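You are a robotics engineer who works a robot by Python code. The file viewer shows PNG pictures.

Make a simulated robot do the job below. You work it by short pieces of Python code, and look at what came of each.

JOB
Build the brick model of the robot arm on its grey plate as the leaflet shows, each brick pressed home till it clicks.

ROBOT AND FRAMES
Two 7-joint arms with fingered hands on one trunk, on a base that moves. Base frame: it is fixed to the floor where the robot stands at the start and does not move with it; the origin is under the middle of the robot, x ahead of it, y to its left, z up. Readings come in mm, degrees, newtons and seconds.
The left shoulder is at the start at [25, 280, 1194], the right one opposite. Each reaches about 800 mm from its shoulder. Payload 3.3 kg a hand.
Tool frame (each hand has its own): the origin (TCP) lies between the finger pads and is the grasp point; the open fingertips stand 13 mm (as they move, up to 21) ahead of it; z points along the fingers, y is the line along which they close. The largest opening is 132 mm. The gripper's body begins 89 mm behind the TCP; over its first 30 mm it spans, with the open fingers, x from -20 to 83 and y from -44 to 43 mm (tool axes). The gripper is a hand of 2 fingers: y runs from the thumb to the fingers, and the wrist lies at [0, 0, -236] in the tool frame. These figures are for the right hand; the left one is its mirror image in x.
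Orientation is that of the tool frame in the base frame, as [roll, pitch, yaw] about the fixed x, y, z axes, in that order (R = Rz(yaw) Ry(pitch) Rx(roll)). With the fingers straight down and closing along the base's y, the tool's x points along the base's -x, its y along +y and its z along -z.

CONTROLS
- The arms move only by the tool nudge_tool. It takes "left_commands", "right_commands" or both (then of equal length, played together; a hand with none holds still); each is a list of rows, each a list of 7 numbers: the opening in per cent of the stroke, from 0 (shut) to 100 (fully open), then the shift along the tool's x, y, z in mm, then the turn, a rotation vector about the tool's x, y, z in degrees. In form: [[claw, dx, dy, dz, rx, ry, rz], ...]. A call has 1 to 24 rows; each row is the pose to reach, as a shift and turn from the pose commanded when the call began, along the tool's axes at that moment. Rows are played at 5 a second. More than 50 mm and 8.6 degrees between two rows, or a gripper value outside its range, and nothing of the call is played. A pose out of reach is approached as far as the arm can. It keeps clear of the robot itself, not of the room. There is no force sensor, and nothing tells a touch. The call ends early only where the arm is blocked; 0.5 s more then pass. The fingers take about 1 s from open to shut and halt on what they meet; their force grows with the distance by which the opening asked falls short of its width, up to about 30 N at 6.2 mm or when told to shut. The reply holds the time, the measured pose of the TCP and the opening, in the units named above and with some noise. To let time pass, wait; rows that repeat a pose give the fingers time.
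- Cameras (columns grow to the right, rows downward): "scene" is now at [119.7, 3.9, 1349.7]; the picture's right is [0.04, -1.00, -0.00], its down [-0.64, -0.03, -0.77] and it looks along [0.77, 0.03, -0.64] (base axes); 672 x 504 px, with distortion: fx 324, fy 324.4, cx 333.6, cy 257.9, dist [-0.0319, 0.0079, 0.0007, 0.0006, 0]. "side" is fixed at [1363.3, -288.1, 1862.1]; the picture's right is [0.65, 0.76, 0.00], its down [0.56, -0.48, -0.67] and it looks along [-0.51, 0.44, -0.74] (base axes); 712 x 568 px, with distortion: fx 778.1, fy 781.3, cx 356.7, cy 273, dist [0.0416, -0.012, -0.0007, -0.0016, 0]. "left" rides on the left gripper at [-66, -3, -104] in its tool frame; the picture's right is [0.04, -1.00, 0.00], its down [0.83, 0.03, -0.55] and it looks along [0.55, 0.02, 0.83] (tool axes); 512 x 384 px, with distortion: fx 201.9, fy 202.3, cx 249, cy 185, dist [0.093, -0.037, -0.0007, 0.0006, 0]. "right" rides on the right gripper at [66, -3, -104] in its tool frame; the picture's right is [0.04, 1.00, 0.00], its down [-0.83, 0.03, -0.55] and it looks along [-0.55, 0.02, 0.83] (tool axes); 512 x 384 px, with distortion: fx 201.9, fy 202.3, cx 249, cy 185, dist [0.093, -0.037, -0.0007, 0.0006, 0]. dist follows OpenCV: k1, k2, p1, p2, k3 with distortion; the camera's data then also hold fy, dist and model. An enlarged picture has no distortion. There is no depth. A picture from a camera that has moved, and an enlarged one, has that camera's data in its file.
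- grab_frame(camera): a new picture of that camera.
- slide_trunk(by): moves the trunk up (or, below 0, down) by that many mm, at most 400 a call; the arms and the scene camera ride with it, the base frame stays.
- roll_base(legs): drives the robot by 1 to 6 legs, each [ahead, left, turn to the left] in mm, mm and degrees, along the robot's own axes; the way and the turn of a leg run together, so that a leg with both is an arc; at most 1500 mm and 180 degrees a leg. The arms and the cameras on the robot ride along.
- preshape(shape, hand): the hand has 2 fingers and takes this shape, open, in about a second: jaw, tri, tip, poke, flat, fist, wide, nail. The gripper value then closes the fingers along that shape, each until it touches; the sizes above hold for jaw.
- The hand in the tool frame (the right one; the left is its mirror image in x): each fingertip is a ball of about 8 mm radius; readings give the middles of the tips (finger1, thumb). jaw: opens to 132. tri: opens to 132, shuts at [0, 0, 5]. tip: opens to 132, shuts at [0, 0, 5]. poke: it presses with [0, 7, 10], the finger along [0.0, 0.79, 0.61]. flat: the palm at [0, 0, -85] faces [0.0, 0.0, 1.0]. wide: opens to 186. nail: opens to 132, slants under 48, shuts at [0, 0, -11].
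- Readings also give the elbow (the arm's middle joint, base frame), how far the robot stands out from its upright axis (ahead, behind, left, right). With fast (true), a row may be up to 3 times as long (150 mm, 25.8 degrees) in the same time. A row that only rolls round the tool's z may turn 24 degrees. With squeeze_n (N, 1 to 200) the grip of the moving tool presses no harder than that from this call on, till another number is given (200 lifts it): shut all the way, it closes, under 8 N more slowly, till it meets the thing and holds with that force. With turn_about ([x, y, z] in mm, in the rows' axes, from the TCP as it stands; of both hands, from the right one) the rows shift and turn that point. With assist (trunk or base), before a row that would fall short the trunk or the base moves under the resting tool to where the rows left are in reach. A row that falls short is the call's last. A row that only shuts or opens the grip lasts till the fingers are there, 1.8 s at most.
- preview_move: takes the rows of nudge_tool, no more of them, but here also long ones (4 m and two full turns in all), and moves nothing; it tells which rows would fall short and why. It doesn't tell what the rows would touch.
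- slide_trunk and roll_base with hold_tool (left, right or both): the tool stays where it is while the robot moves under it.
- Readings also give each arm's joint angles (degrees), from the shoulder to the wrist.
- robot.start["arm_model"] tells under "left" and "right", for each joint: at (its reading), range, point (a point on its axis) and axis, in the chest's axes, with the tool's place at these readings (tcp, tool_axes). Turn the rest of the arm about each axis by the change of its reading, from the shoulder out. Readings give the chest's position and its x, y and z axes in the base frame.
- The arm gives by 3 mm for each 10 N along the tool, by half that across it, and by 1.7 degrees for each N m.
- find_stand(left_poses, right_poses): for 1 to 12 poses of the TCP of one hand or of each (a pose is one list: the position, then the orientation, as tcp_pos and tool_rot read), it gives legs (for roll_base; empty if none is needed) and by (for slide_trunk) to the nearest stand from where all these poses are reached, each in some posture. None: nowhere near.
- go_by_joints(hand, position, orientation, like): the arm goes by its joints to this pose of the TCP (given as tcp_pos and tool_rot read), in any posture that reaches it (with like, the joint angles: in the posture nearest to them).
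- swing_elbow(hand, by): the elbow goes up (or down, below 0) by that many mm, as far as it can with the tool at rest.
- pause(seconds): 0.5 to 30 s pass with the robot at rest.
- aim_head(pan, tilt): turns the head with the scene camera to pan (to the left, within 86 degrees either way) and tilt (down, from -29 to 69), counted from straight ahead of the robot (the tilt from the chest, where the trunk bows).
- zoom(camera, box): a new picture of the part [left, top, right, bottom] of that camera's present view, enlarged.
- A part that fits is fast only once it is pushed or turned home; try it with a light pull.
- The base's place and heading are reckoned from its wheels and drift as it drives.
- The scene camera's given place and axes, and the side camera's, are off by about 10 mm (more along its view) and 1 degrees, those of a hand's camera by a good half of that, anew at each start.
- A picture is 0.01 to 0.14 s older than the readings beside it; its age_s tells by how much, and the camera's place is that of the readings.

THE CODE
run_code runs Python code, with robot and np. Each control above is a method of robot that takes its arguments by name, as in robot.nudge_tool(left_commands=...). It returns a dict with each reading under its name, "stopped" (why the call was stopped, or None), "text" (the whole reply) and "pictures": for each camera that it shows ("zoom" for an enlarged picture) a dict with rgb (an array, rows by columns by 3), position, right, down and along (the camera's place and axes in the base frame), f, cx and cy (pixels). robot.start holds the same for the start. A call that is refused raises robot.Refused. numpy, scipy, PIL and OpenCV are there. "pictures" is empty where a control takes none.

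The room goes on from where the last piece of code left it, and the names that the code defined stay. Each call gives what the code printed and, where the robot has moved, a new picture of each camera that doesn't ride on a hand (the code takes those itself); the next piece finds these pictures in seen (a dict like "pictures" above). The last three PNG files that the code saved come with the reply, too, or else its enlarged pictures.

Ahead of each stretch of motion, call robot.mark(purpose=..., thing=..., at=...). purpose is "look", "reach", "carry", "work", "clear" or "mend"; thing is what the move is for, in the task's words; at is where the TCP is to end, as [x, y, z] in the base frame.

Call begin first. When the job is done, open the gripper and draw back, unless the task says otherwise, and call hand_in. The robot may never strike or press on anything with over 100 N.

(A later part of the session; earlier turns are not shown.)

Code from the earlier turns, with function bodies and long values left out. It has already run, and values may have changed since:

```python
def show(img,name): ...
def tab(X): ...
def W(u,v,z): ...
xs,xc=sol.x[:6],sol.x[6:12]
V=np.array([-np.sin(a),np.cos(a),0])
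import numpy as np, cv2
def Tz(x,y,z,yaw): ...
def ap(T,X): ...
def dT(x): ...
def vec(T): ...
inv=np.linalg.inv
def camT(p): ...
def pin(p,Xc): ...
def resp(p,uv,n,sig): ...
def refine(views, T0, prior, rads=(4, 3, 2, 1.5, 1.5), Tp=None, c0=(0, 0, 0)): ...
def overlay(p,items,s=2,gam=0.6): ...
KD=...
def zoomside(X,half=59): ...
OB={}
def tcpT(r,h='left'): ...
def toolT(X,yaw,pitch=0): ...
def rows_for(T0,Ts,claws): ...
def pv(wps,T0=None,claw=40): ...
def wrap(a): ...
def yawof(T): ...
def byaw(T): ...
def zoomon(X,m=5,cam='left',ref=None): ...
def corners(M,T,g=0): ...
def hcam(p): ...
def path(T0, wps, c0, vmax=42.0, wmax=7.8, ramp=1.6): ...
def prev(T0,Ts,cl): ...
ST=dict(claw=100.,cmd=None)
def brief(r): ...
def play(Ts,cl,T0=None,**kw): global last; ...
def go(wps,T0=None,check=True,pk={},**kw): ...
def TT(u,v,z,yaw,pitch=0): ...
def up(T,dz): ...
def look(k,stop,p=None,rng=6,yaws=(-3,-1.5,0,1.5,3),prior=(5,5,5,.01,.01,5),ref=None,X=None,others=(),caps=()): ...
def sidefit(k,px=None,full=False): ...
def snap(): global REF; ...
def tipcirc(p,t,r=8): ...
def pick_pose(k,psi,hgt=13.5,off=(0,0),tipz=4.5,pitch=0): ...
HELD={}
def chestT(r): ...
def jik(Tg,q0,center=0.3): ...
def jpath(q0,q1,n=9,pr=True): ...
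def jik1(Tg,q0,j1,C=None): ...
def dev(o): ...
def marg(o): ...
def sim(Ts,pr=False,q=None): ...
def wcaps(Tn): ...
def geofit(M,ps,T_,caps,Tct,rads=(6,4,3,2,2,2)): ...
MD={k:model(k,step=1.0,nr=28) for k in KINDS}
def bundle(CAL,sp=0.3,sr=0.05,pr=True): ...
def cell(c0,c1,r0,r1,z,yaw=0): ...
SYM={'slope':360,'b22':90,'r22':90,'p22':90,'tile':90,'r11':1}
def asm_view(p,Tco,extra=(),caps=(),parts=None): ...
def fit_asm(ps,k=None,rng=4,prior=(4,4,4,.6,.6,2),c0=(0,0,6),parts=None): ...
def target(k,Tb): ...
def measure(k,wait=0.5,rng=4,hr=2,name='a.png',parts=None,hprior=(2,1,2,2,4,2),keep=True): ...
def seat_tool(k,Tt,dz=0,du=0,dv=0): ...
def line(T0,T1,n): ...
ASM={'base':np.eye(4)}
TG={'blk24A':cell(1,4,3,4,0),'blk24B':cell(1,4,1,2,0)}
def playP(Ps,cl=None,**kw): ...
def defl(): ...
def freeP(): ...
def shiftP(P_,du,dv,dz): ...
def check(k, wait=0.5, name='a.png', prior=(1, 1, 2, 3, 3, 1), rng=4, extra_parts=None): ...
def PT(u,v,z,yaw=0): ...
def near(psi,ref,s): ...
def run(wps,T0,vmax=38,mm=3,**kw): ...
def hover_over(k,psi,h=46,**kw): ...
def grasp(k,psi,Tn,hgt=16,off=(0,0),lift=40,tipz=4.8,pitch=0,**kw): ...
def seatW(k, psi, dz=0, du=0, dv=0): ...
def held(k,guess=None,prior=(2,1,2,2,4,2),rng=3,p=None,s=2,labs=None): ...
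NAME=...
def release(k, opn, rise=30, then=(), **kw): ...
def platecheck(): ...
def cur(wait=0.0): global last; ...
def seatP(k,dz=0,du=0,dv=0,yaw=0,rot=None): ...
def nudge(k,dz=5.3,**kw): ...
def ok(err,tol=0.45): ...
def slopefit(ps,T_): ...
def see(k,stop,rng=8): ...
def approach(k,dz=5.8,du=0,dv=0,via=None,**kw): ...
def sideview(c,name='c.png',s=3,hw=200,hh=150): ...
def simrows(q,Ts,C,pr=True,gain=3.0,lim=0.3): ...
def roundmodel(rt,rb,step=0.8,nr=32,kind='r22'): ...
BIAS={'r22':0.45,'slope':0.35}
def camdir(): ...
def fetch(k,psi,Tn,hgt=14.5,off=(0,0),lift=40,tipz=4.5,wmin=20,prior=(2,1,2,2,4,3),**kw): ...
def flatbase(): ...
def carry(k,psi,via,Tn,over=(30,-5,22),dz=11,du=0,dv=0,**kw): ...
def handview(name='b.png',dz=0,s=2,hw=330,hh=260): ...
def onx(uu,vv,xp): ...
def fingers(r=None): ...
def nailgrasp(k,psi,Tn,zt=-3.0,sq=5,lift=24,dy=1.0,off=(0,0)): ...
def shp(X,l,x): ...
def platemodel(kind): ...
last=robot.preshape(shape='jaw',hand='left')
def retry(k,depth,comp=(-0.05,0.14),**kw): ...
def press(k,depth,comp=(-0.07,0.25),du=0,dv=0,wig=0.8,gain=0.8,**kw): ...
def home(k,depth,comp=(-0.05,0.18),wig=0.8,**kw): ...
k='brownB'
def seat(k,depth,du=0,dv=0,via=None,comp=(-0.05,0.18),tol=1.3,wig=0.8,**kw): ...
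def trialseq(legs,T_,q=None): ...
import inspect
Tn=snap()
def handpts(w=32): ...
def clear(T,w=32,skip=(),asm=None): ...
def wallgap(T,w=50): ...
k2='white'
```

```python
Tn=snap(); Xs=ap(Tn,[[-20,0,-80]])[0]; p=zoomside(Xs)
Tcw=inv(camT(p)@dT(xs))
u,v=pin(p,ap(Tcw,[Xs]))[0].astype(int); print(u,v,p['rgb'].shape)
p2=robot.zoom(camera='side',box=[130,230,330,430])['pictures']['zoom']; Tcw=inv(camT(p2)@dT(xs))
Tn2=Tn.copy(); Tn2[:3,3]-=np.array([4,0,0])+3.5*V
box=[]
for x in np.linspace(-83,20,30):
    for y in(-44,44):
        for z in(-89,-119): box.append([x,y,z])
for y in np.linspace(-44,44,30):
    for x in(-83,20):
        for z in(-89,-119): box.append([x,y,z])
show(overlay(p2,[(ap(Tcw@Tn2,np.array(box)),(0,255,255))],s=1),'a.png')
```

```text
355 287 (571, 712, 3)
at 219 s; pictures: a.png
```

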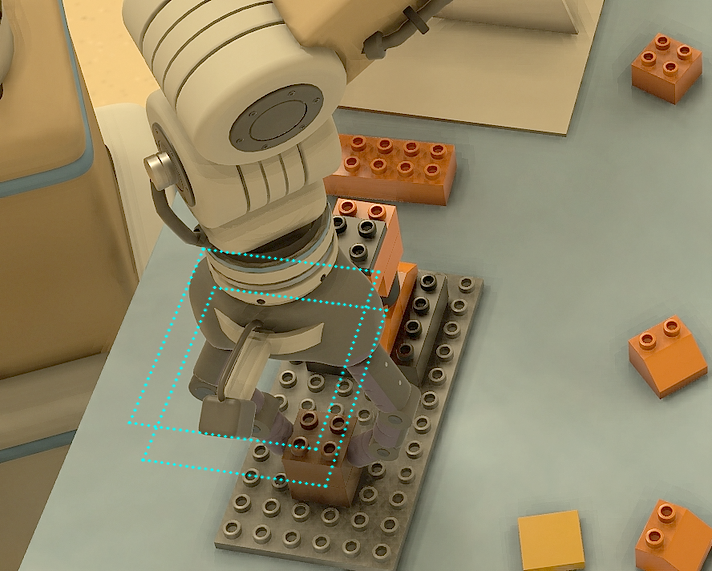

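```python
def handpts(w=32):
    pts=[]
    def cap(A,B,r):
        for t in np.linspace(0,1,7): pts.append(np.r_[np.array(A)*(1-t)+np.array(B)*t,r])
    g=(w-29.6)/2
    for s in(-1,1):
        cap([0,s*(20+g+3),3.5],[0,s*(37+g),-15],9.5); cap([0,s*(37+g),-15],[0,s*(56+g*0.6),-47],12); cap([0,s*(56+g*0.6),-47],[0,s*35,-95],13)
    cap([0,-24,-110],[0,24,-110],22)
    for x in np.linspace(-78,-40,4):
        for y in (-14,8):
            for z in(-94,-118): pts.append([x,y,z,5])
    cap([0,0,-150],[0,0,-236],50)
    return np.array(pts)
q0=np.array(last['left_joint angles'])
for psi,pt in((-5,15),(-5,20),(-5,25),(5,20),(5,25),(15,20),(15,25),(20,22),(20,25)):
    Tg=pick_pose(k2,psi,14.5,(0,0),4.5,pt); HELD[k2]=inv(Tg)@OB[k2]; pp=psi-41.5
    Ts_=seatW(k2,pp); print(psi,pt,'wall/table',wallgap(Tg),'place yaw %.1f'%pp,clear(Ts_,45,skip=('brownA','brownB'))[:1])
    q,T_=trialseq([[up(Tn,40),TT(50,70,945,-42),TT(10,250,935,psi-15,0.7*pt),up(Tg,46)],[Tg],[up(Tg,40),TT(30,230,940,psi-15,pt),seatW(k2,pp,30,-5,22),Ts_]],Tn)
```

```text
-5 15 wall/table (6.6, 4.0) place yaw -46.5 [(41.9, 'blkpl')]
   [  83.   63. -115.   66.  -46.    4. -157.] (array([ 82.,  43.,  32.,  42.,  10., 103.,  15.]), np.float64(0.1), np.float64(1280.0)) 14
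   [  76.   58. -118.   58.  -37.    7. -155.] (array([ 88.,  81.,  29.,  56.,  40., 108.,  16.]), np.float64(0.0), np.float64(1278.0)) 3
   [  85.   28. -116.  116.  -58.  -29. -123.] (array([79., 51., 28., 24., 25., 86., 17.]), np.float64(0.1), np.float64(1286.0)) 15
-5 20 wall/table (9.6, 3.9) place yaw -46.5 [(35.7, 'blkpl')]
   [  82.   68. -114.   73.  -40.   -2. -156.] (array([ 82.,  43.,  33.,  42.,  10., 103.,  16.]), np.float64(0.1), np.float64(1280.0)) 14
   [  75.   63. -117.   66.  -31.    0. -154.] (array([ 89.,  80.,  30.,  64.,  46., 113.,  17.]), np.float64(0.0), np.float64(1280.0)) 3
   [  83.   31. -116.  120.  -54.  -37. -125.] (array([81., 54., 29., 20., 28., 78., 18.]), np.float64(0.1), np.float64(1287.0)) 15
-5 25 wall/table (12.5, 3.9) place yaw -46.5 [(29.7, 'blkpl')]
   [  80.   72. -114.   79.  -33.   -8. -156.] (array([82., 43., 33., 42., 10., 98., 16.]), np.float64(0.1), np.float64(1280.0)) 14
   [  73.   66. -118.   72.  -24.   -5. -154.] (array([ 91.,  76.,  29.,  66.,  53., 108.,  16.]), np.float64(0.0), np.float64(1280.0)) 3
   [  80.   34. -117.  123.  -48.  -45. -131.] (array([83., 57., 29., 17., 33., 70., 17.]), np.float64(0.1), np.float64(1277.0)) 15
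5 20 wall/table (12.7, 3.9) place yaw -36.5 [(28.0, 'blkpl')]
   [  81.   67. -112.   74.  -43.   -7. -145.] (array([ 82.,  43.,  35.,  42.,  10., 100.,  27.]), np.float64(0.1), np.float64(1280.0)) 14
   [  74.   62. -114.   67.  -35.   -5. -144.] (array([ 91.,  81.,  33.,  65.,  43., 108.,  27.]), np.float64(0.0), np.float64(1278.0)) 3
   [  80.   28. -112.  119.  -63.  -40. -110.] (array([84., 51., 33., 20., 19., 75., 28.]), np.float64(0.1), np.float64(1276.0)) 15
5 25 wall/table (21.3, 3.9) place yaw -36.5 [(21.6, 'blkpl')]
   [  79.   70. -112.   81.  -37.  -14. -144.] (array([82., 43., 35., 42., 10., 95., 28.]), np.float64(0.1), np.float64(1279.0)) 15
   [  72.   65. -115.   73.  -28.  -12. -144.] (array([ 92.,  78.,  32.,  65.,  49., 102.,  28.]), np.float64(0.0), np.float64(1278.0)) 3
   [  78.   29. -113.  122.  -61.  -48. -110.] (array([86., 52., 32., 17., 21., 67., 28.]), np.float64(0.1), np.float64(1266.0)) 15
15 20 wall/table (10.4, 3.9) place yaw -26.5 [(19.7, 'blkpl')]
   [  81.   65. -111.   74.  -47.  -11. -134.] (array([82., 43., 36., 42., 10., 98., 38.]), np.float64(0.1), np.float64(1280.0)) 15
   [  73.   60. -113.   67.  -39.   -9. -134.] (array([ 91.,  83.,  34.,  65.,  39., 105.,  38.]), np.float64(0.0), np.float64(1275.0)) 3
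   [  80.   23. -112.  118.  -70.  -40.  -93.] (array([85., 46., 35., 21., 12., 75., 38.]), np.float64(0.1), np.float64(1275.0)) 15
15 25 wall/table (19.9, 3.9) place yaw -26.5 [(13.5, 'blkpl')]
   [  80.   68. -112.   81.  -42.  -18. -132.] (array([82., 43., 35., 42., 10., 92., 39.]), np.float64(0.1), np.float64(1280.0)) 15
   [  72.   63. -113.   73.  -33.  -16. -133.] (array([92., 80., 34., 65., 44., 97., 39.]), np.float64(0.0), np.float64(1275.0)) 3
   [  79.   22. -114.  121.  -71.  -48.  -88.] (array([87., 45., 33., 18., 10., 67., 39.]), np.float64(0.1), np.float64(1267.0)) 15
20 22 wall/table (13.6, 3.9) place yaw -21.5 [(13.3, 'blkpl')]
   [  81.   65. -111.   76.  -47.  -15. -127.] (array([82., 43., 36., 42., 10., 95., 39.]), np.float64(0.1), np.float64(1280.0)) 16
   [  73.   60. -113.   69.  -39.  -13. -127.] (array([ 91.,  83.,  34.,  67.,  39., 100.,  45.]), np.float64(0.0), np.float64(1275.0)) 3
   [  81.   20. -114.  118.  -73.  -43.  -82.] (array([86., 43., 33., 20.,  9., 72., 45.]), np.float64(0.1), np.float64(1276.0)) 15
20 25 wall/table (19.5, 3.9) place yaw -21.5 [(9.6, 'blkpl')]
   [  80.   66. -112.   80.  -44.  -20. -126.] (array([82., 43., 35., 42., 10., 91., 39.]), np.float64(0.1), np.float64(1280.0)) 16
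   [  73.   61. -113.   73.  -36.  -18. -127.] (array([92., 82., 34., 65., 41., 96., 45.]), np.float64(0.0), np.float64(1275.0)) 3
   [  80.   18. -116.  120.  -74.  -47.  -78.] (array([86., 41., 31., 19.,  7., 68., 46.]), np.float64(0.1), np.float64(1272.0)) 15
at 219 s; pictures: none, as the robot has not moved
```

```python
k2='white'; psi=3; pt=22
H=hover_over(k2,psi,46,hgt=14.5,pitch=pt)
Tn=cur(0)
r=release(k,34,rise=30)if False else None
# one flowing call: let go, rise, and go on to the hover
import types
_mark=robot.mark
r=release(k,34,rise=30,then=[(TT(48,45,940,-46,2),36)])
print(r['stopped'])
k=k2
robot.mark(purpose="reach",thing=NAME[k],at=[float(x) for x in pick_pose(k,psi,14.5,pitch=pt)[:3,3]])
r=run([(TT(10,240,935,psi-15,0.7*pt),38),(H,38)],ST['cmd'])
print(r['stopped'])
Tn=see(k,'white_hover')
```

```text
release plan [ 83.  43.  38.  40.  12. 101.  38.] None
8 rows; t222.0 tab [ 48.41  45.21 939.6 ] yaw -45.8 w 47.1 tips [[0.1, 30.8, 4.8], [-0.8, -32.0, 4.9]] q [  86   29 -107  105  -71  -10 -130] elb [-103.  176. 1308.]  err [-0.41  0.18  0.41 -0.11 -0.1  -0.2 ]
None
plan 12 rows, margins [83. 54. 35. 39. 14. 97. 25.] res 0.0 elbow 1301.0 end [  80.   69. -112.   78.  -40.  -10. -147.] None
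12 rows; t224.9 tab [-74.9  400.03 913.  ] yaw 3.1 w 50.1 tips [[-0.5, 32.2, 5.0], [0.3, -33.6, 4.4]] q [  79   70 -110   79  -41  -10 -147] elb [-301.  233. 1303.]  err [ 3.87  1.71 -0.84  0.06  0.1  -0.09]
None
pose err [ 1.96  1.7   0.08  0.03  0.03 -0.21]
white at [-72.24 400.81 850.62] yaw 81.38 moved [-3.35 -0.1   1.62] med 0.31 inl 0.62
at 225 s; pictures: scene, side, c.png
```

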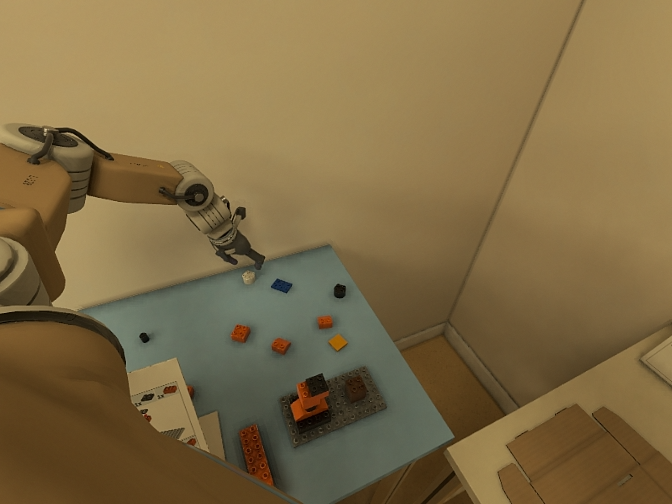

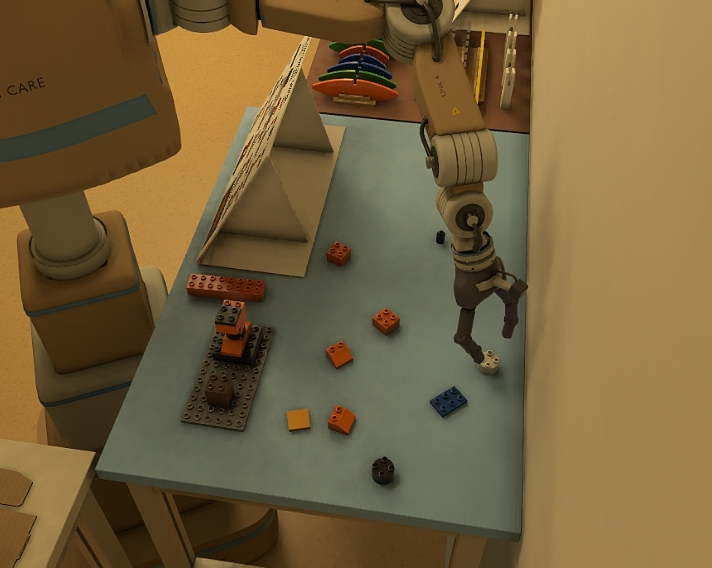

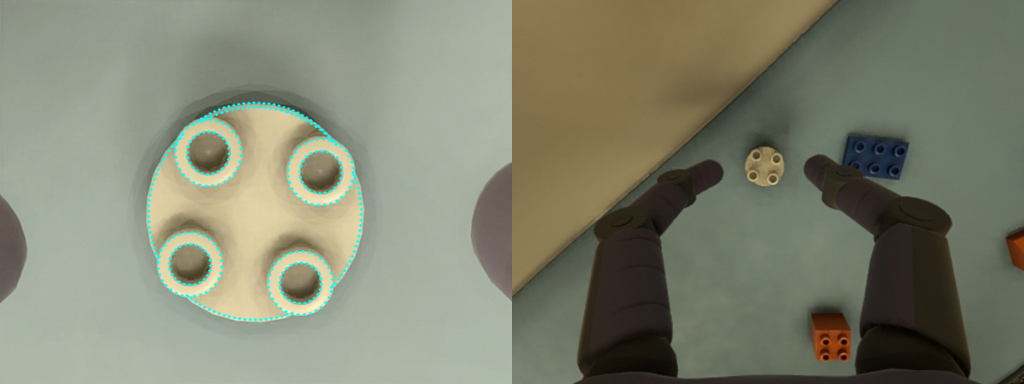

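```python
Tb,im=look('blue','white_hover',ref=REF,rng=8,caps=wcaps(Tn)); OB['blue']=Tb; show(im,'a.png')
Tn=fetch(k,psi,Tn,hgt=14.5,lift=40,pitch=pt)
print(last['left_grip_width'])
```

```text
blue at [  2.35 346.04 850.95] yaw 83.87 moved [-2.75  0.02  0.96] med 0.31 inl 0.72
grasp plan [ 89.  77.  33.  65.  44. 105.  25.] None
10 rows; t229.1 tab [-71.71 398.23 908.4 ] yaw 3.1 w 28.1 tips [[0.1, 21.8, 4.2], [1.0, -19.2, 4.1]] q [  78   70 -109   79  -40  -11 -147] elb [-301.  233. 1303.]  err [ 0.37 -2.    0.81  0.06  0.1  -0.09]
held white shift [ 1.49  1.44  1.15 -0.    0.19 -0.38] sd [0.03 0.03 0.17 0.16 0.42 0.13] med 0.31 inl 0.72 top in tool [-1.16  1.75 -1.34]
28.1
at 229 s; pictures: scene, side, a.png, b.png
```

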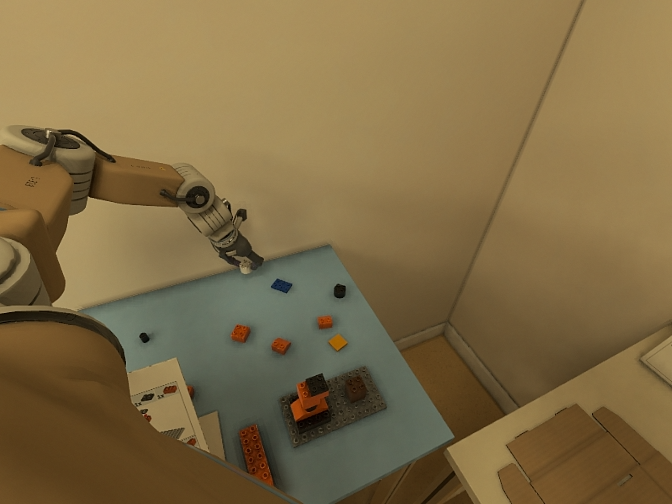

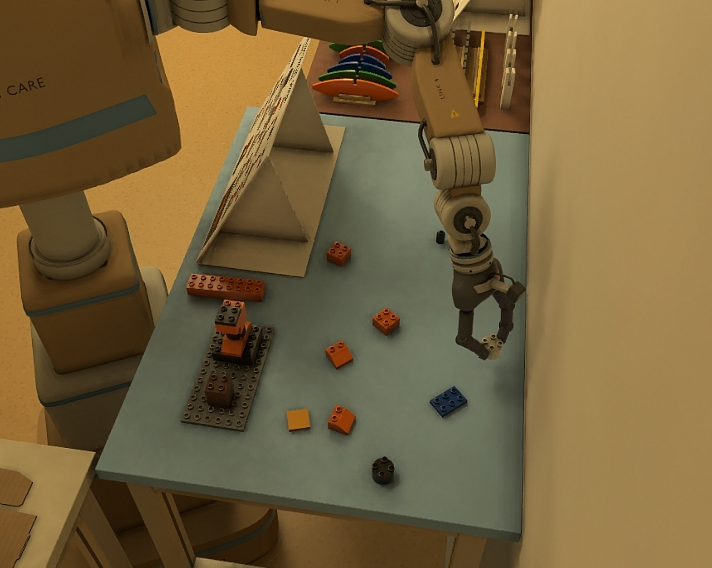

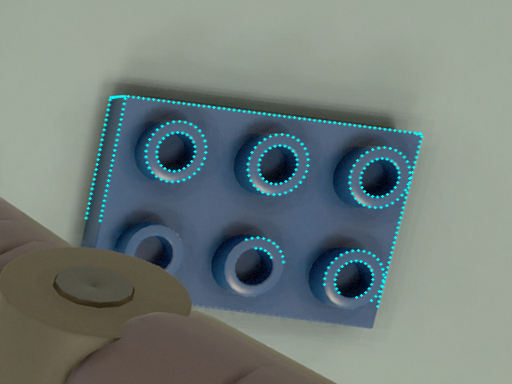

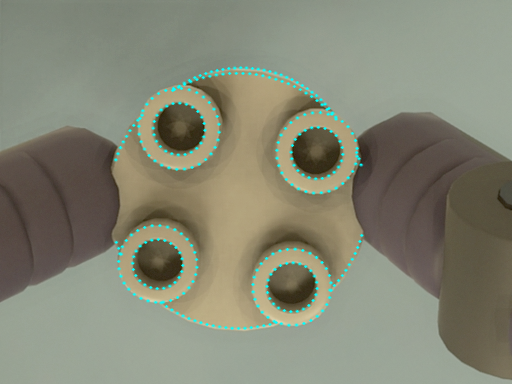

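```python
OB['base']=Tz(*W(5.3,6.6,851),-50.35)
def pathclear(wps,T0,w=32,skip=()):
    Ts,cl=path(T0,[(t,0) for t in wps],0,vmax=38); return sorted([clear(T,w,skip)[0] for T in Ts])[0]
pp=psi-41.5
via=[TT(20,220,938,psi-22,pt)]
print(pathclear(via+[seatW(k,pp,30,-2,22),seatW(k,pp,11)],Tn))
Tn,Tt,err=carry(k,pp,via,Tn,over=(30,-2,22),dz=11)
```

```text
(12.4, 'brownB')
plan 13 rows, margins [87. 51. 37. 20. 17. 73. 25.] res 0.1 elbow 1272.0 end [  80.   28. -110.  122.  -66.  -42. -109.] None
13 rows; t232.2 tab [ 52.86   1.65 921.5 ] yaw -38.2 w 28.0 tips [[0.1, 21.8, 4.2], [-0.3, -18.2, 4.4]] q [  79   28 -111  122  -66  -44 -109] elb [-103.  169. 1270.]  err [ 1.66 -2.29  2.36 -0.31  0.03 -0.03]
held white shift [-0.12  0.33 -0.12 -0.01  0.37  0.04] sd [0.03 0.03 0.19 0.15 0.33 0.13] med 0.29 inl 0.69 top in tool [-0.8   1.7  -1.36]
asm shift [ 0.29  0.21 -0.49  0.2  -0.06  0.11] sd [0.03 0.07 0.06 0.1  0.05 0.02] med 0.23 inl 0.82 n 2282
>> white off seat (u,v,z,ru,rv,rz): [-0.84 -2.11  7.4  -0.43  0.22 -0.08]
at 233 s; pictures: scene, side, a.png
```

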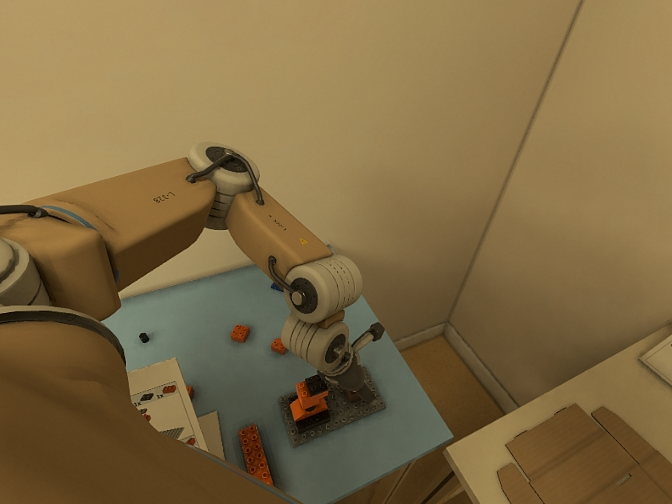

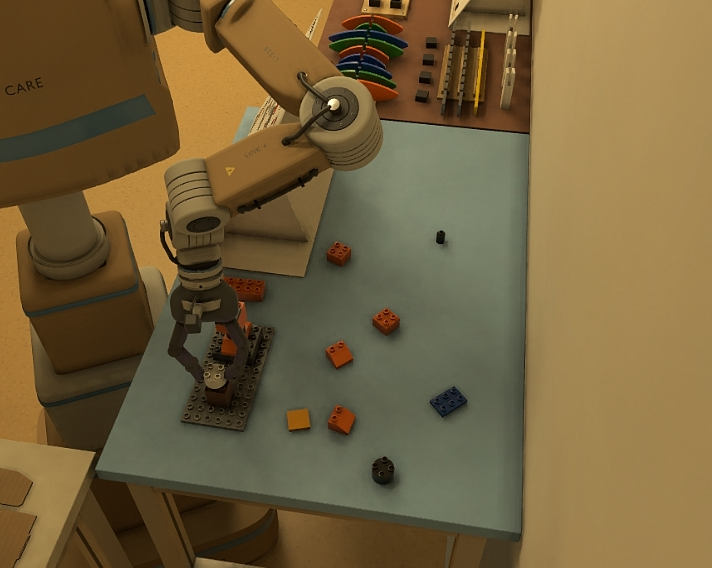

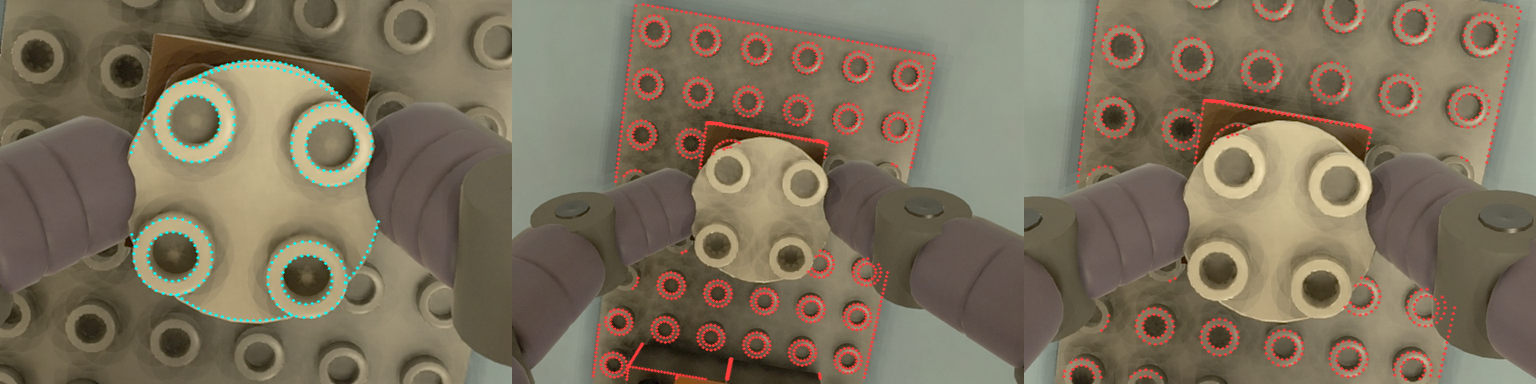

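```python
err=seat(k,8.5,comp=(0.04,0.14))
sideview(TG[k][:3,3])
```

```text
2 rows; t233.3 tab [ 53.92   4.43 920.2 ] yaw -38.4 w 28.0 tips [[0.1, 21.8, 4.2], [-0.3, -18.2, 4.4]] q [  78   28 -110  121  -65  -43 -110] elb [-103.  171. 1275.]  err [-1.15  0.   -1.12 -0.09 -0.1   0.08]
held white shift [ 0.01 -0.    0.04  0.07  0.02  0.03] sd [0.03 0.04 0.2  0.17 0.35 0.13] med 0.31 inl 0.65 top in tool [-0.82  1.7  -1.4 ]
asm shift [-0.65  0.05  0.26 -0.08  0.17  0.06] sd [0.04 0.07 0.06 0.1  0.06 0.02] med 0.22 inl 0.84 n 2263
>> white off seat (u,v,z,ru,rv,rz): [ 0.05  0.74  6.4  -0.36  0.19 -0.08]
   tool minus command (u,v,z): [0.48 0.8  0.56] rot [ 0.09 -0.1  -0.03] plate [  4.86   6.82 850.86] -50.19
9 rows; t236.0 tab [ 53.94   3.23 910.9 ] yaw -38.5 w 28.6 tips [[0.1, 21.8, 4.2], [-0.4, -18.1, 2.5]] q [  77   29 -111  120  -62  -44 -114] elb [-110.  170. 1266.]  err [-2.7  -2.43 -5.67  0.09 -0.46  0.18]
held white shift [-0.14  0.29  1.35  0.31 -0.25  0.13] sd [0.03 0.03 0.17 0.16 0.34 0.12] med 0.29 inl 0.65 top in tool [-1.04  1.64 -2.77]
asm shift [ 0.18 -0.13 -0.41 -0.03  0.04 -0.02] sd [0.04 0.07 0.06 0.09 0.06 0.02] med 0.23 inl 0.83 n 2327
>> white off seat (u,v,z,ru,rv,rz): [-0.08 -0.03 -0.27 -0.08  0.14  0.  ]
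   tool minus command (u,v,z): [ 0.26 -1.07  6.88] rot [ 0.04 -0.36 -0.04] plate [  5.     6.69 850.48] -50.21
at 236 s; pictures: scene, side, b.png, a.png, c.png
```

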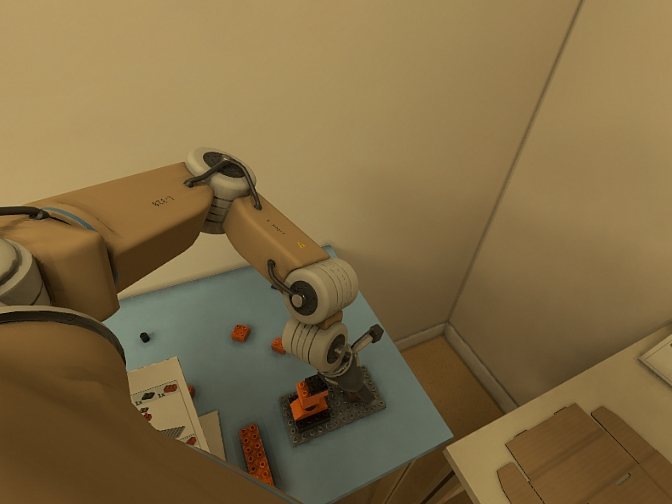

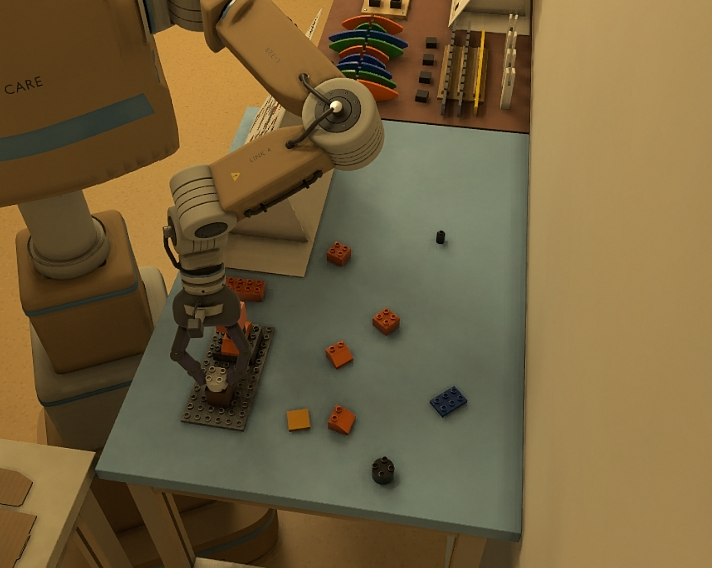

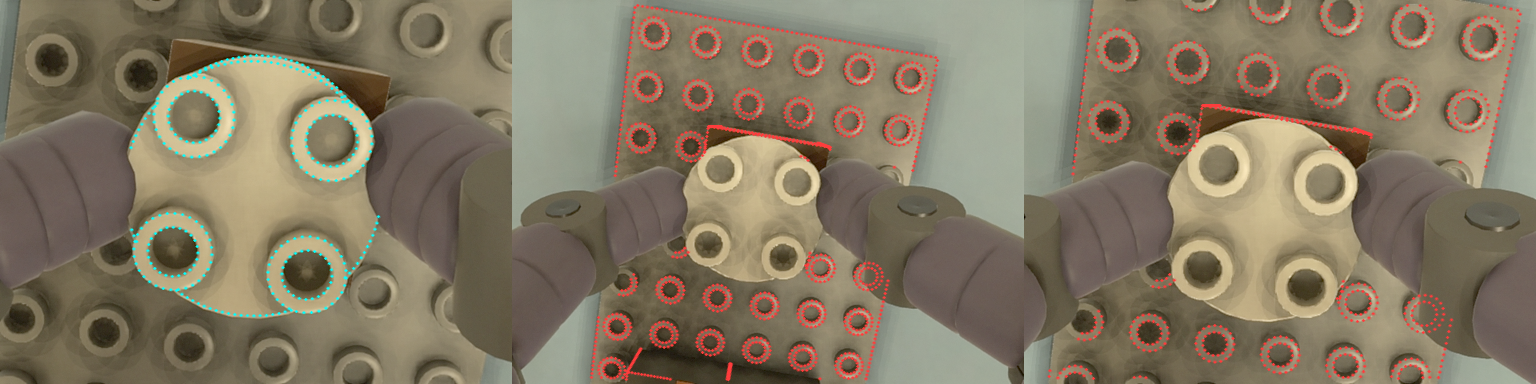

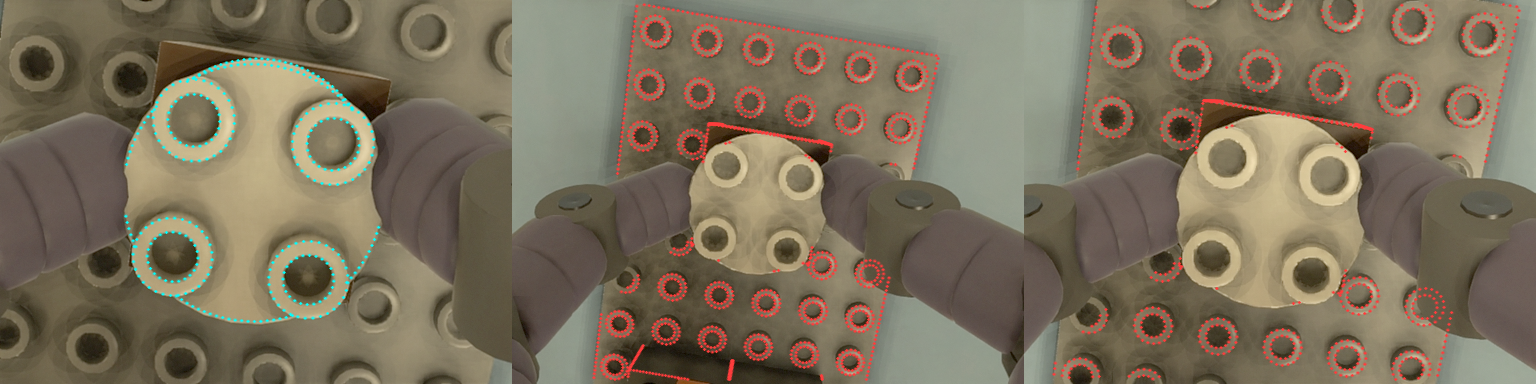

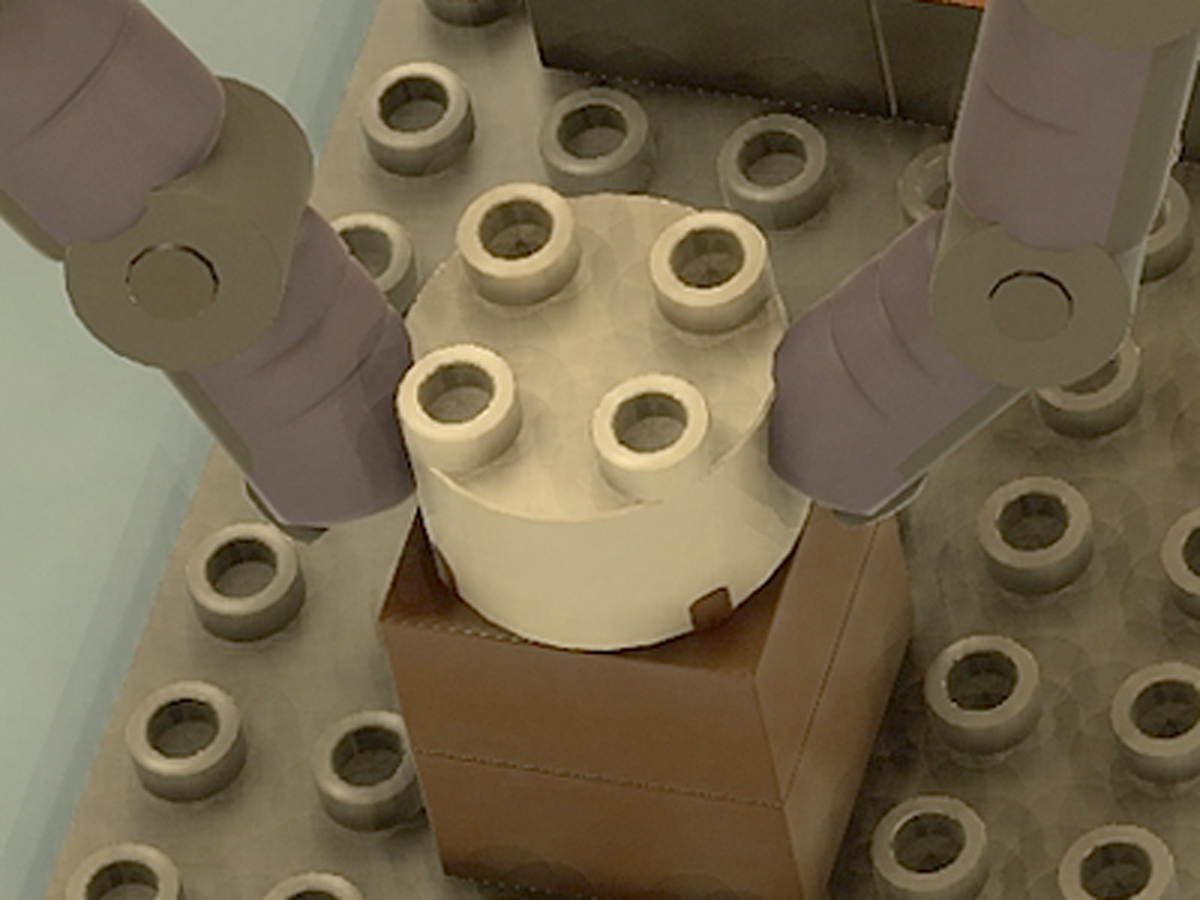

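```python
Tn=snap(); k2='blue'; ps=near(byaw(OB[k2]),84,180)
print(TG[k2], MD['p23']['a'],MD['p23']['b'], byaw(OB[k2]))
for sgn in(1,-1):
    Tg=toolT(ap(OB[k2],[8*sgn,0,-5]),ps); HELD[k2]=inv(up(Tg,3))@OB[k2]; S=seatW(k2,-50); print('off',8*sgn,'tcp in plate frame',(inv(OB['base'])@S)[:3,3],tab(Tg[:3,3]))
for sgn in(1,-1):
  Tg=toolT(ap(OB[k2],[8*sgn,0,-5]),ps); HELD[k2]=inv(up(Tg,3))@OB[k2]
  for d in(40,55,70):
    print('sgn',sgn,'lower',d)
    legs=[[up(Tn,35),TT(50,90,975,-10,10),TT(25,240,975,50,0),up(Tg,55+d)],[up(Tg,d)],[up(Tg,40+d),TT(30,220,930+d,20),up(seatW(k2,-50,30,0,22),d),up(seatW(k2,-50),d)]]
    trialseq(legs,Tn)
```

```text
[[ 1.  0.  0. 40.]
 [ 0.  1.  0.  0.]
 [ 0.  0.  1. 64.]
 [ 0.  0.  0.  1.]] 23.65 15.65 83.8674385521172
off 8 tcp in plate frame [47.84  0.1  62.12] [ -3.14 351.86 845.95]
off -8 tcp in plate frame [31.84  0.1  62.08] [  7.84 340.22 845.95]
sgn 1 lower 40
   [  86.   36. -120.   33.  -67.   25.  -72.] (array([76., 52., 27., 18., 10., 72., 62.]), np.float64(0.1), np.float64(1271.0)) 19
   [  76.   28. -132.   19.  -55.   38.  -66.] (array([ 86.,  51.,  15.,  17.,  18.,  77., 100.]), np.float64(0.0), np.float64(1249.0)) 4
   [  94.   20. -115.  106.  -66.   -3. -125.] (array([71., 43., 19., 19., 11., 80., 44.]), np.float64(0.1), np.float64(1258.0)) 22
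sgn 1 lower 55
   [  88.   37. -120.   36.  -69.   24.  -71.] (array([76., 52., 27., 18., 10., 72., 62.]), np.float64(0.1), np.float64(1271.0)) 19
   [  79.   30. -127.   23.  -60.   33.  -70.] (array([ 83.,  53.,  20.,  21.,  16.,  82., 101.]), np.float64(0.0), np.float64(1264.0)) 4
   [  98.   20. -116.  108.  -65.   -0. -123.] (array([68., 43., 24., 23., 12., 85., 46.]), np.float64(0.0), np.float64(1273.0)) 22
sgn 1 lower 70
   [  91.   38. -120.   38.  -71.   23.  -71.] (array([76., 52., 27., 18., 10., 72., 62.]), np.float64(0.1), np.float64(1271.0)) 19
   [  81.   33. -124.   27.  -63.   29.  -71.] (array([ 80.,  56.,  23.,  25.,  14.,  86., 101.]), np.float64(0.0), np.float64(1279.0)) 4
   [ 101.   20. -117.  109.  -65.    2. -121.] (array([65., 43., 26., 28., 12., 88., 47.]), np.float64(0.0), np.float64(1288.0)) 22
sgn -1 lower 40
   [  86.   36. -119.   36.  -68.   22.  -69.] (array([76., 52., 28., 18., 10., 72., 62.]), np.float64(0.1), np.float64(1271.0)) 19
   [  76.   27. -128.   21.  -58.   34.  -67.] (array([ 85.,  50.,  19.,  19.,  17.,  81., 103.]), np.float64(0.0), np.float64(1253.0)) 4
   [  95.   21. -116.  110.  -66.   -4. -122.] (array([70., 44., 23., 21., 13., 85., 46.]), np.float64(0.0), np.float64(1262.0)) 22
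sgn -1 lower 55
   [  88.   37. -118.   39.  -69.   21.  -69.] (array([76., 52., 29., 18., 10., 72., 62.]), np.float64(0.1), np.float64(1271.0)) 19
   [  79.   30. -123.   26.  -61.   29.  -69.] (array([ 83.,  53.,  24.,  24.,  16.,  86., 103.]), np.float64(0.0), np.float64(1269.0)) 4
   [  98.   21. -117.  112.  -65.   -2. -121.] (array([67., 44., 26., 27., 13., 89., 47.]), np.float64(0.0), np.float64(1278.0)) 22
sgn -1 lower 70
   [  91.   38. -118.   41.  -71.   21.  -68.] (array([76., 52., 29., 18., 10., 72., 62.]), np.float64(0.1), np.float64(1271.0)) 19
   [  82.   33. -121.   31.  -64.   26.  -69.] (array([ 80.,  56.,  26.,  29.,  14.,  89., 103.]), np.float64(0.0), np.float64(1283.0)) 4
   [ 101.   22. -117.  114.  -65.    0. -119.] (array([64., 45., 27., 30., 12., 91., 48.]), np.float64(0.0), np.float64(1292.0)) 22
at 236 s; pictures: none, as the robot has not moved
```

```python
r=release(k,34,rise=28,then=[(TT(50,60,965,-25,14),40)])
k=k2; psi=ps
Tg=toolT(ap(OB[k],[8,0,-5]),psi)
robot.mark(purpose="reach",thing=NAME[KD[k]],at=[float(x) for x in Tg[:3,3]])
last=robot.preshape(shape='nail',hand='left'); ST['claw']=100
r=run([(TT(25,230,978,45,0),32),(up(Tg,55+72),32)],ST['cmd'])
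z0=tcpT(last)[2,3]
last=robot.slide_trunk(by=-72); print(last['stopped'],tab(tcpT(last)[:3,3]),last['left_grip_width'],last['left_joint angles'])
ST['cmd']=up(Tg,55)
Tn=see(k,'blue_hover')
print(last['left_fingertips'],tab(Tn[:3,3]))
```

```text
release plan [81. 52. 36. 19. 12. 71. 57.] None
8 rows; t238.6 tab [ 49.12  58.03 965.6 ] yaw -25.0 w 52.1 tips [[0.0, 33.8, 4.8], [-0.1, -35.3, 4.8]] q [  90   34 -108  120  -72  -23 -100] elb [-124.  189. 1326.]  err [ 1.42 -1.43 -0.97  0.1  -0.3   0.  ]
plan 16 rows, margins [74. 57. 27. 26. 11. 92. 73.] res 0.1 elbow 1323.0 end [  92.   39. -120.   40.  -71.   23.  -70.] None
16 rows; t243.8 tab [ -3.48 350.76 974.1 ] yaw 83.8 w 39.6 tips [[0.5, 29.0, -11.3], [-0.2, -30.5, -11.7]] q [  91   41 -114   42  -73   17  -71] elb [-158.  208. 1324.]  err [ 0.57  1.01 -1.15  0.5   0.2   0.07]
None [ -2.73 351.17 903.2 ] 39.6 [89.8, 40.8, -109.2, 39.8, -76.1, 14.6, -74.2]
pose err [ 2.12  0.03 -2.59  0.1   0.21  0.14]
blue at [  3.18 345.86 851.66] yaw 83.80 moved [ 0.4  -0.74  0.71] med 0.23 inl 0.78
[[0.5, 29.0, -11.3], [-0.2, -30.5, -11.7]] [ -1.7  350.3  903.54]
at 246 s; pictures: scene, side, c.png
```

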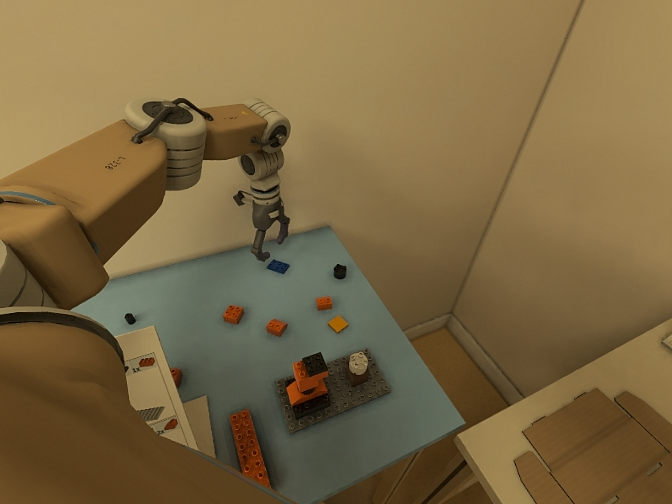

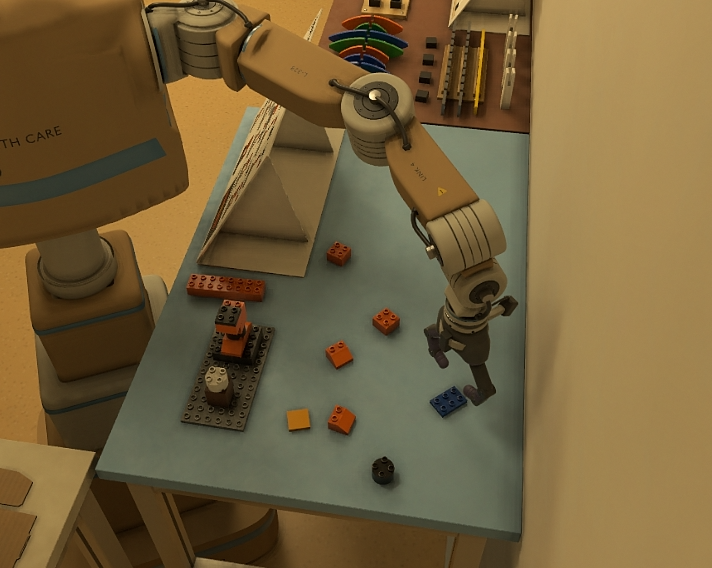

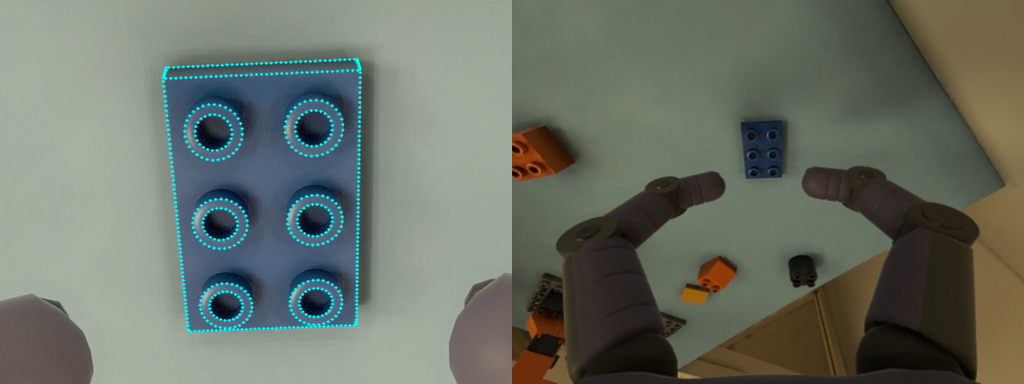

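```python
def nailpick(k,psi,Tn,off=(0,0),zt=-5.0,sq=15,lift=36,dy=1.0):
    global last
    Tg=toolT(ap(OB[k],[off[0],off[1],zt]),psi)@dT([0,dy,0,0,0,0]); c=ST['claw']
    Ts,cl=path(Tn,[(up(Tg,22),c),(up(Tg,6),c)],c,vmax=16); Ts+=[up(Tg,2),Tg,Tg,Tg]; cl+=[c,c,c,0]
    m=marg(sim(Ts)); s=prev(Tn,Ts,cl); print('grasp plan',m[0],s)
    if s or m[0].min()<2: raise RuntimeError('plan not clean')
    play(Ts,cl,Tn,squeeze_n=sq)
    T1=cur(0.5); w=last['left_grip_width']; print('shut: width',w,'tips',last['left_fingertips'],'tcp over table',(inv(OB[k])@T1)[:3,3])
    HELD[k]=inv(T1)@OB[k]
    if w<18: raise RuntimeError('missed')
    L=[2,6,12,22]+([lift] if lift>22 else [])
    play([up(Tg,z) for z in L],[0]*len(L),Tg)
    Tn=cur(0); HELD[k],im=held(k,rng=4,s=1,prior=(2,2,3,4,5,3)); show(im,'b.png'); return Tn
psi=near(byaw(OB[k]),84,180)
Tn=nailpick(k,psi,Tn,off=(8,0))
print(last['left_grip_width'],ST['inl']); print(vec(HELD[k]))
handview('c.png')
```

```text
grasp plan [81. 58. 31. 27.  9. 93. 98.] None
9 rows; t248.2 tab [ -4.39 351.54 846.5 ] yaw 83.7 w 32.1 tips [[0.4, 23.8, -10.6], [-0.2, -22.1, -12.5]] q [  82   35 -115   30  -67   22  -74] elb [-135.  193. 1213.]  err [-1.32  0.62  0.16  0.1   0.1   0.1 ]
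shut: width 28.7 tips [[-0.3, 19.7, -11.8], [0.9, -21.2, -13.8]] tcp over table [ 9.47  1.19 -5.04]
5 rows; t250.2 tab [ -3.94 351.15 881.5 ] yaw 83.7 w 26.0 tips [[-0.3, 19.7, -11.8], [-0.3, -23.1, -11.5]] q [  87   39 -112   38  -72   17  -73] elb [-142.  201. 1241.]  err [-0.72  0.56  1.16  0.1  -0.3   0.1 ]
held blue shift [ 1.18  0.12 -2.12 -0.64  0.26  0.11] sd [0.07 0.02 0.1  0.18 0.14 0.07] med 0.26 inl 0.81 top in tool [ 8.31 -1.12 -9.3 ]
26.0 0.8063314711359404
[   8.32   -1.16   -2.9    -0.3  -179.85   -0.63]
at 250 s; pictures: scene, side, b.png, c.png
```

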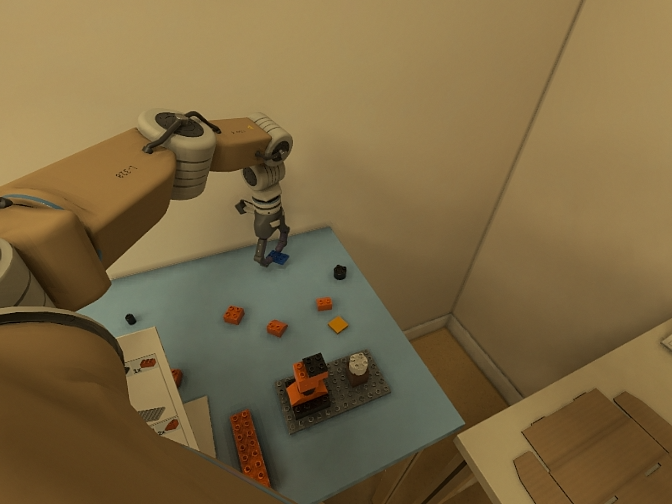

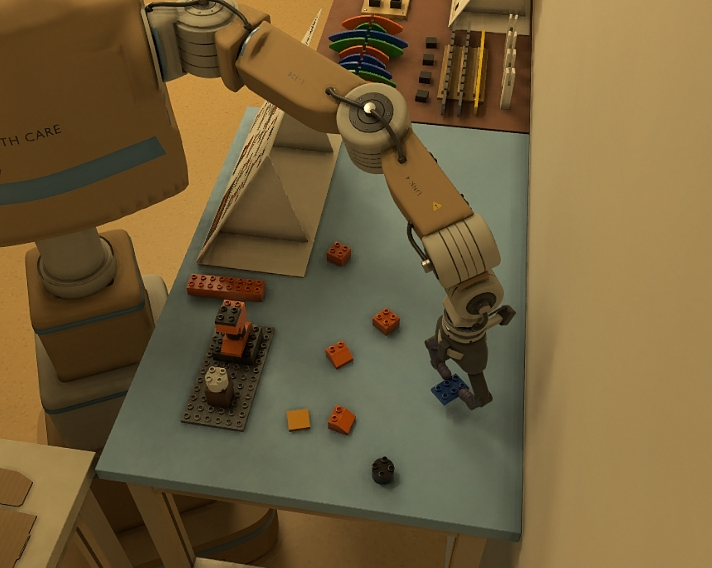

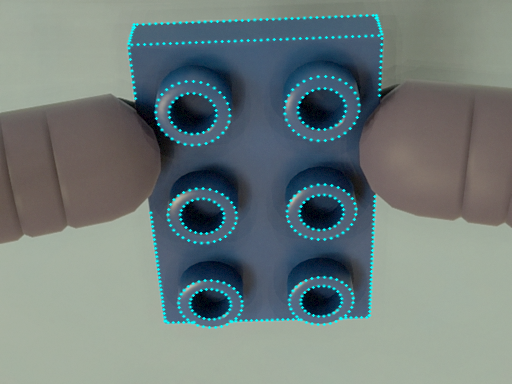

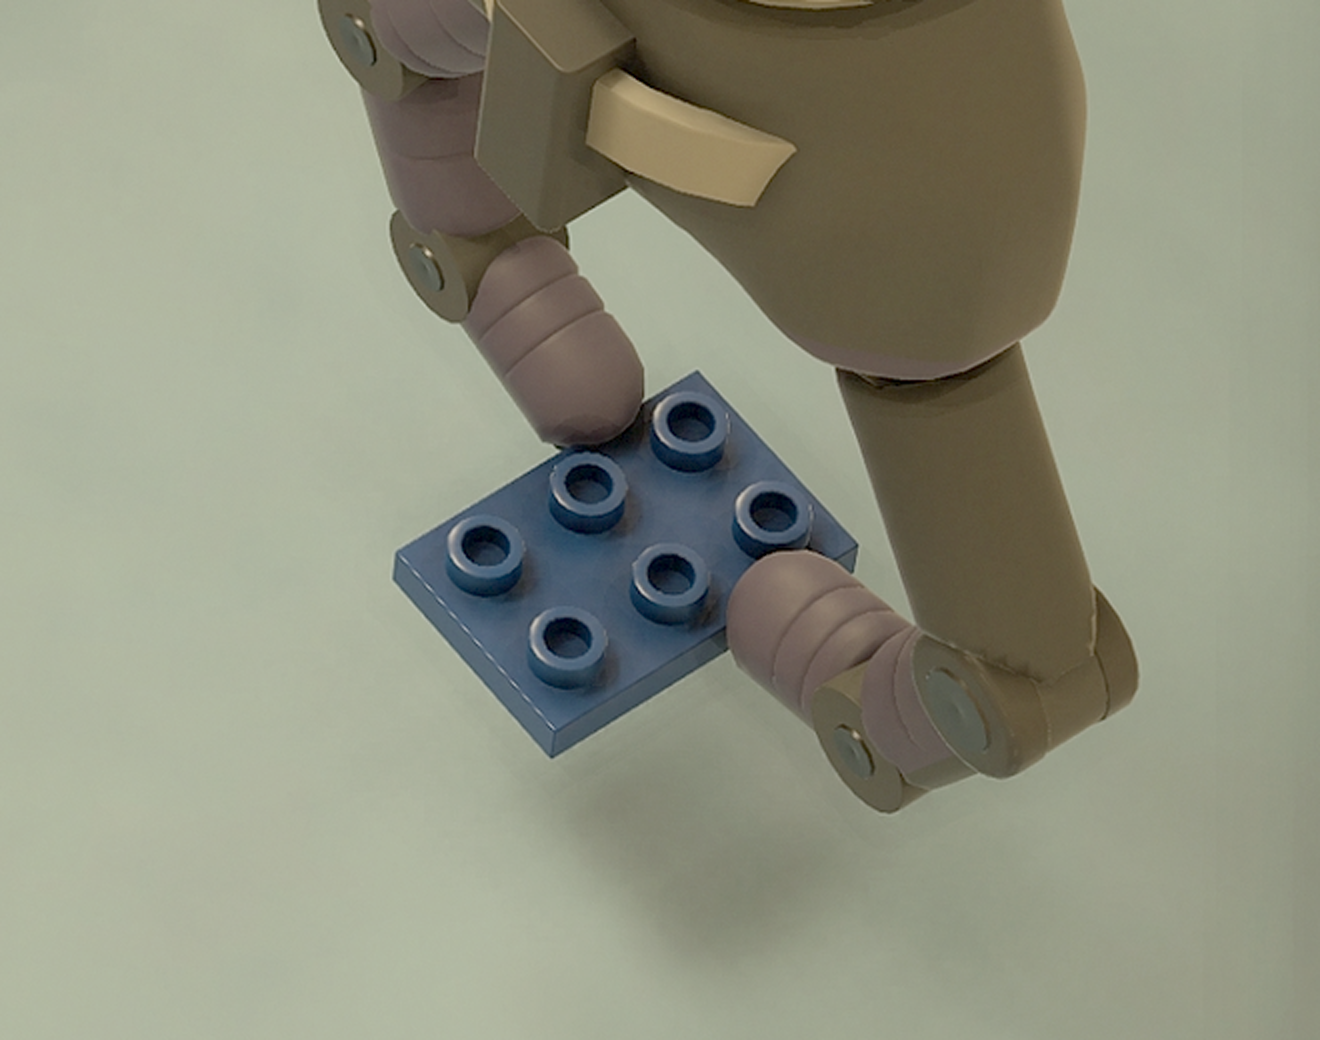

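```python
OB['base']=Tz(*W(5.3,6.6,851),-50.3)
via=[TT(28,235,925,25),TT(50,100,945,-35)]
print(pathclear(via+[seatW(k,-50,26,0,18),seatW(k,-50,12)],Tn,w=50,skip=('white','brownB')), (inv(OB['base'])@seatW(k,-50))[:3,3])
Tn,Tt,err=carry(k,-50,via,Tn,over=(26,0,18),dz=12,hprior=(2,2,3,4,5,3))
```

```text
(33.1, 'brownA') [48.33  1.16 61.13]
plan 20 rows, margins [64. 43. 29. 33. 11. 99. 47.] res 0.1 elbow 1239.0 end [ 103.   20. -115.  111.  -67.    3. -120.] None
20 rows; t255.2 tab [ 53.85   6.2  923.2 ] yaw -50.6 w 25.9 tips [[-0.3, 19.7, -11.8], [-0.3, -23.1, -11.5]] q [ 100   21 -112  110  -69    2 -121] elb [ -74.  149. 1301.]  err [-0.22 -0.84  0.92  0.2   0.25  0.11]
held blue shift [ 0.11  0.02 -0.81 -1.07 -0.37 -0.2 ] sd [0.09 0.03 0.12 0.22 0.16 0.09] med 0.25 inl 0.73 top in tool [ 8.19 -1.11 -8.5 ]
asm shift [ 1.39  0.29  0.56  0.1  -0.09 -0.03] sd [0.04 0.05 0.07 0.05 0.04 0.02] med 0.25 inl 0.80 n 2270
>> blue off seat (u,v,z,ru,rv,rz): [ 0.01  0.51  9.85 -1.41 -0.04 -0.13]
at 256 s; pictures: scene, side, a.png
```

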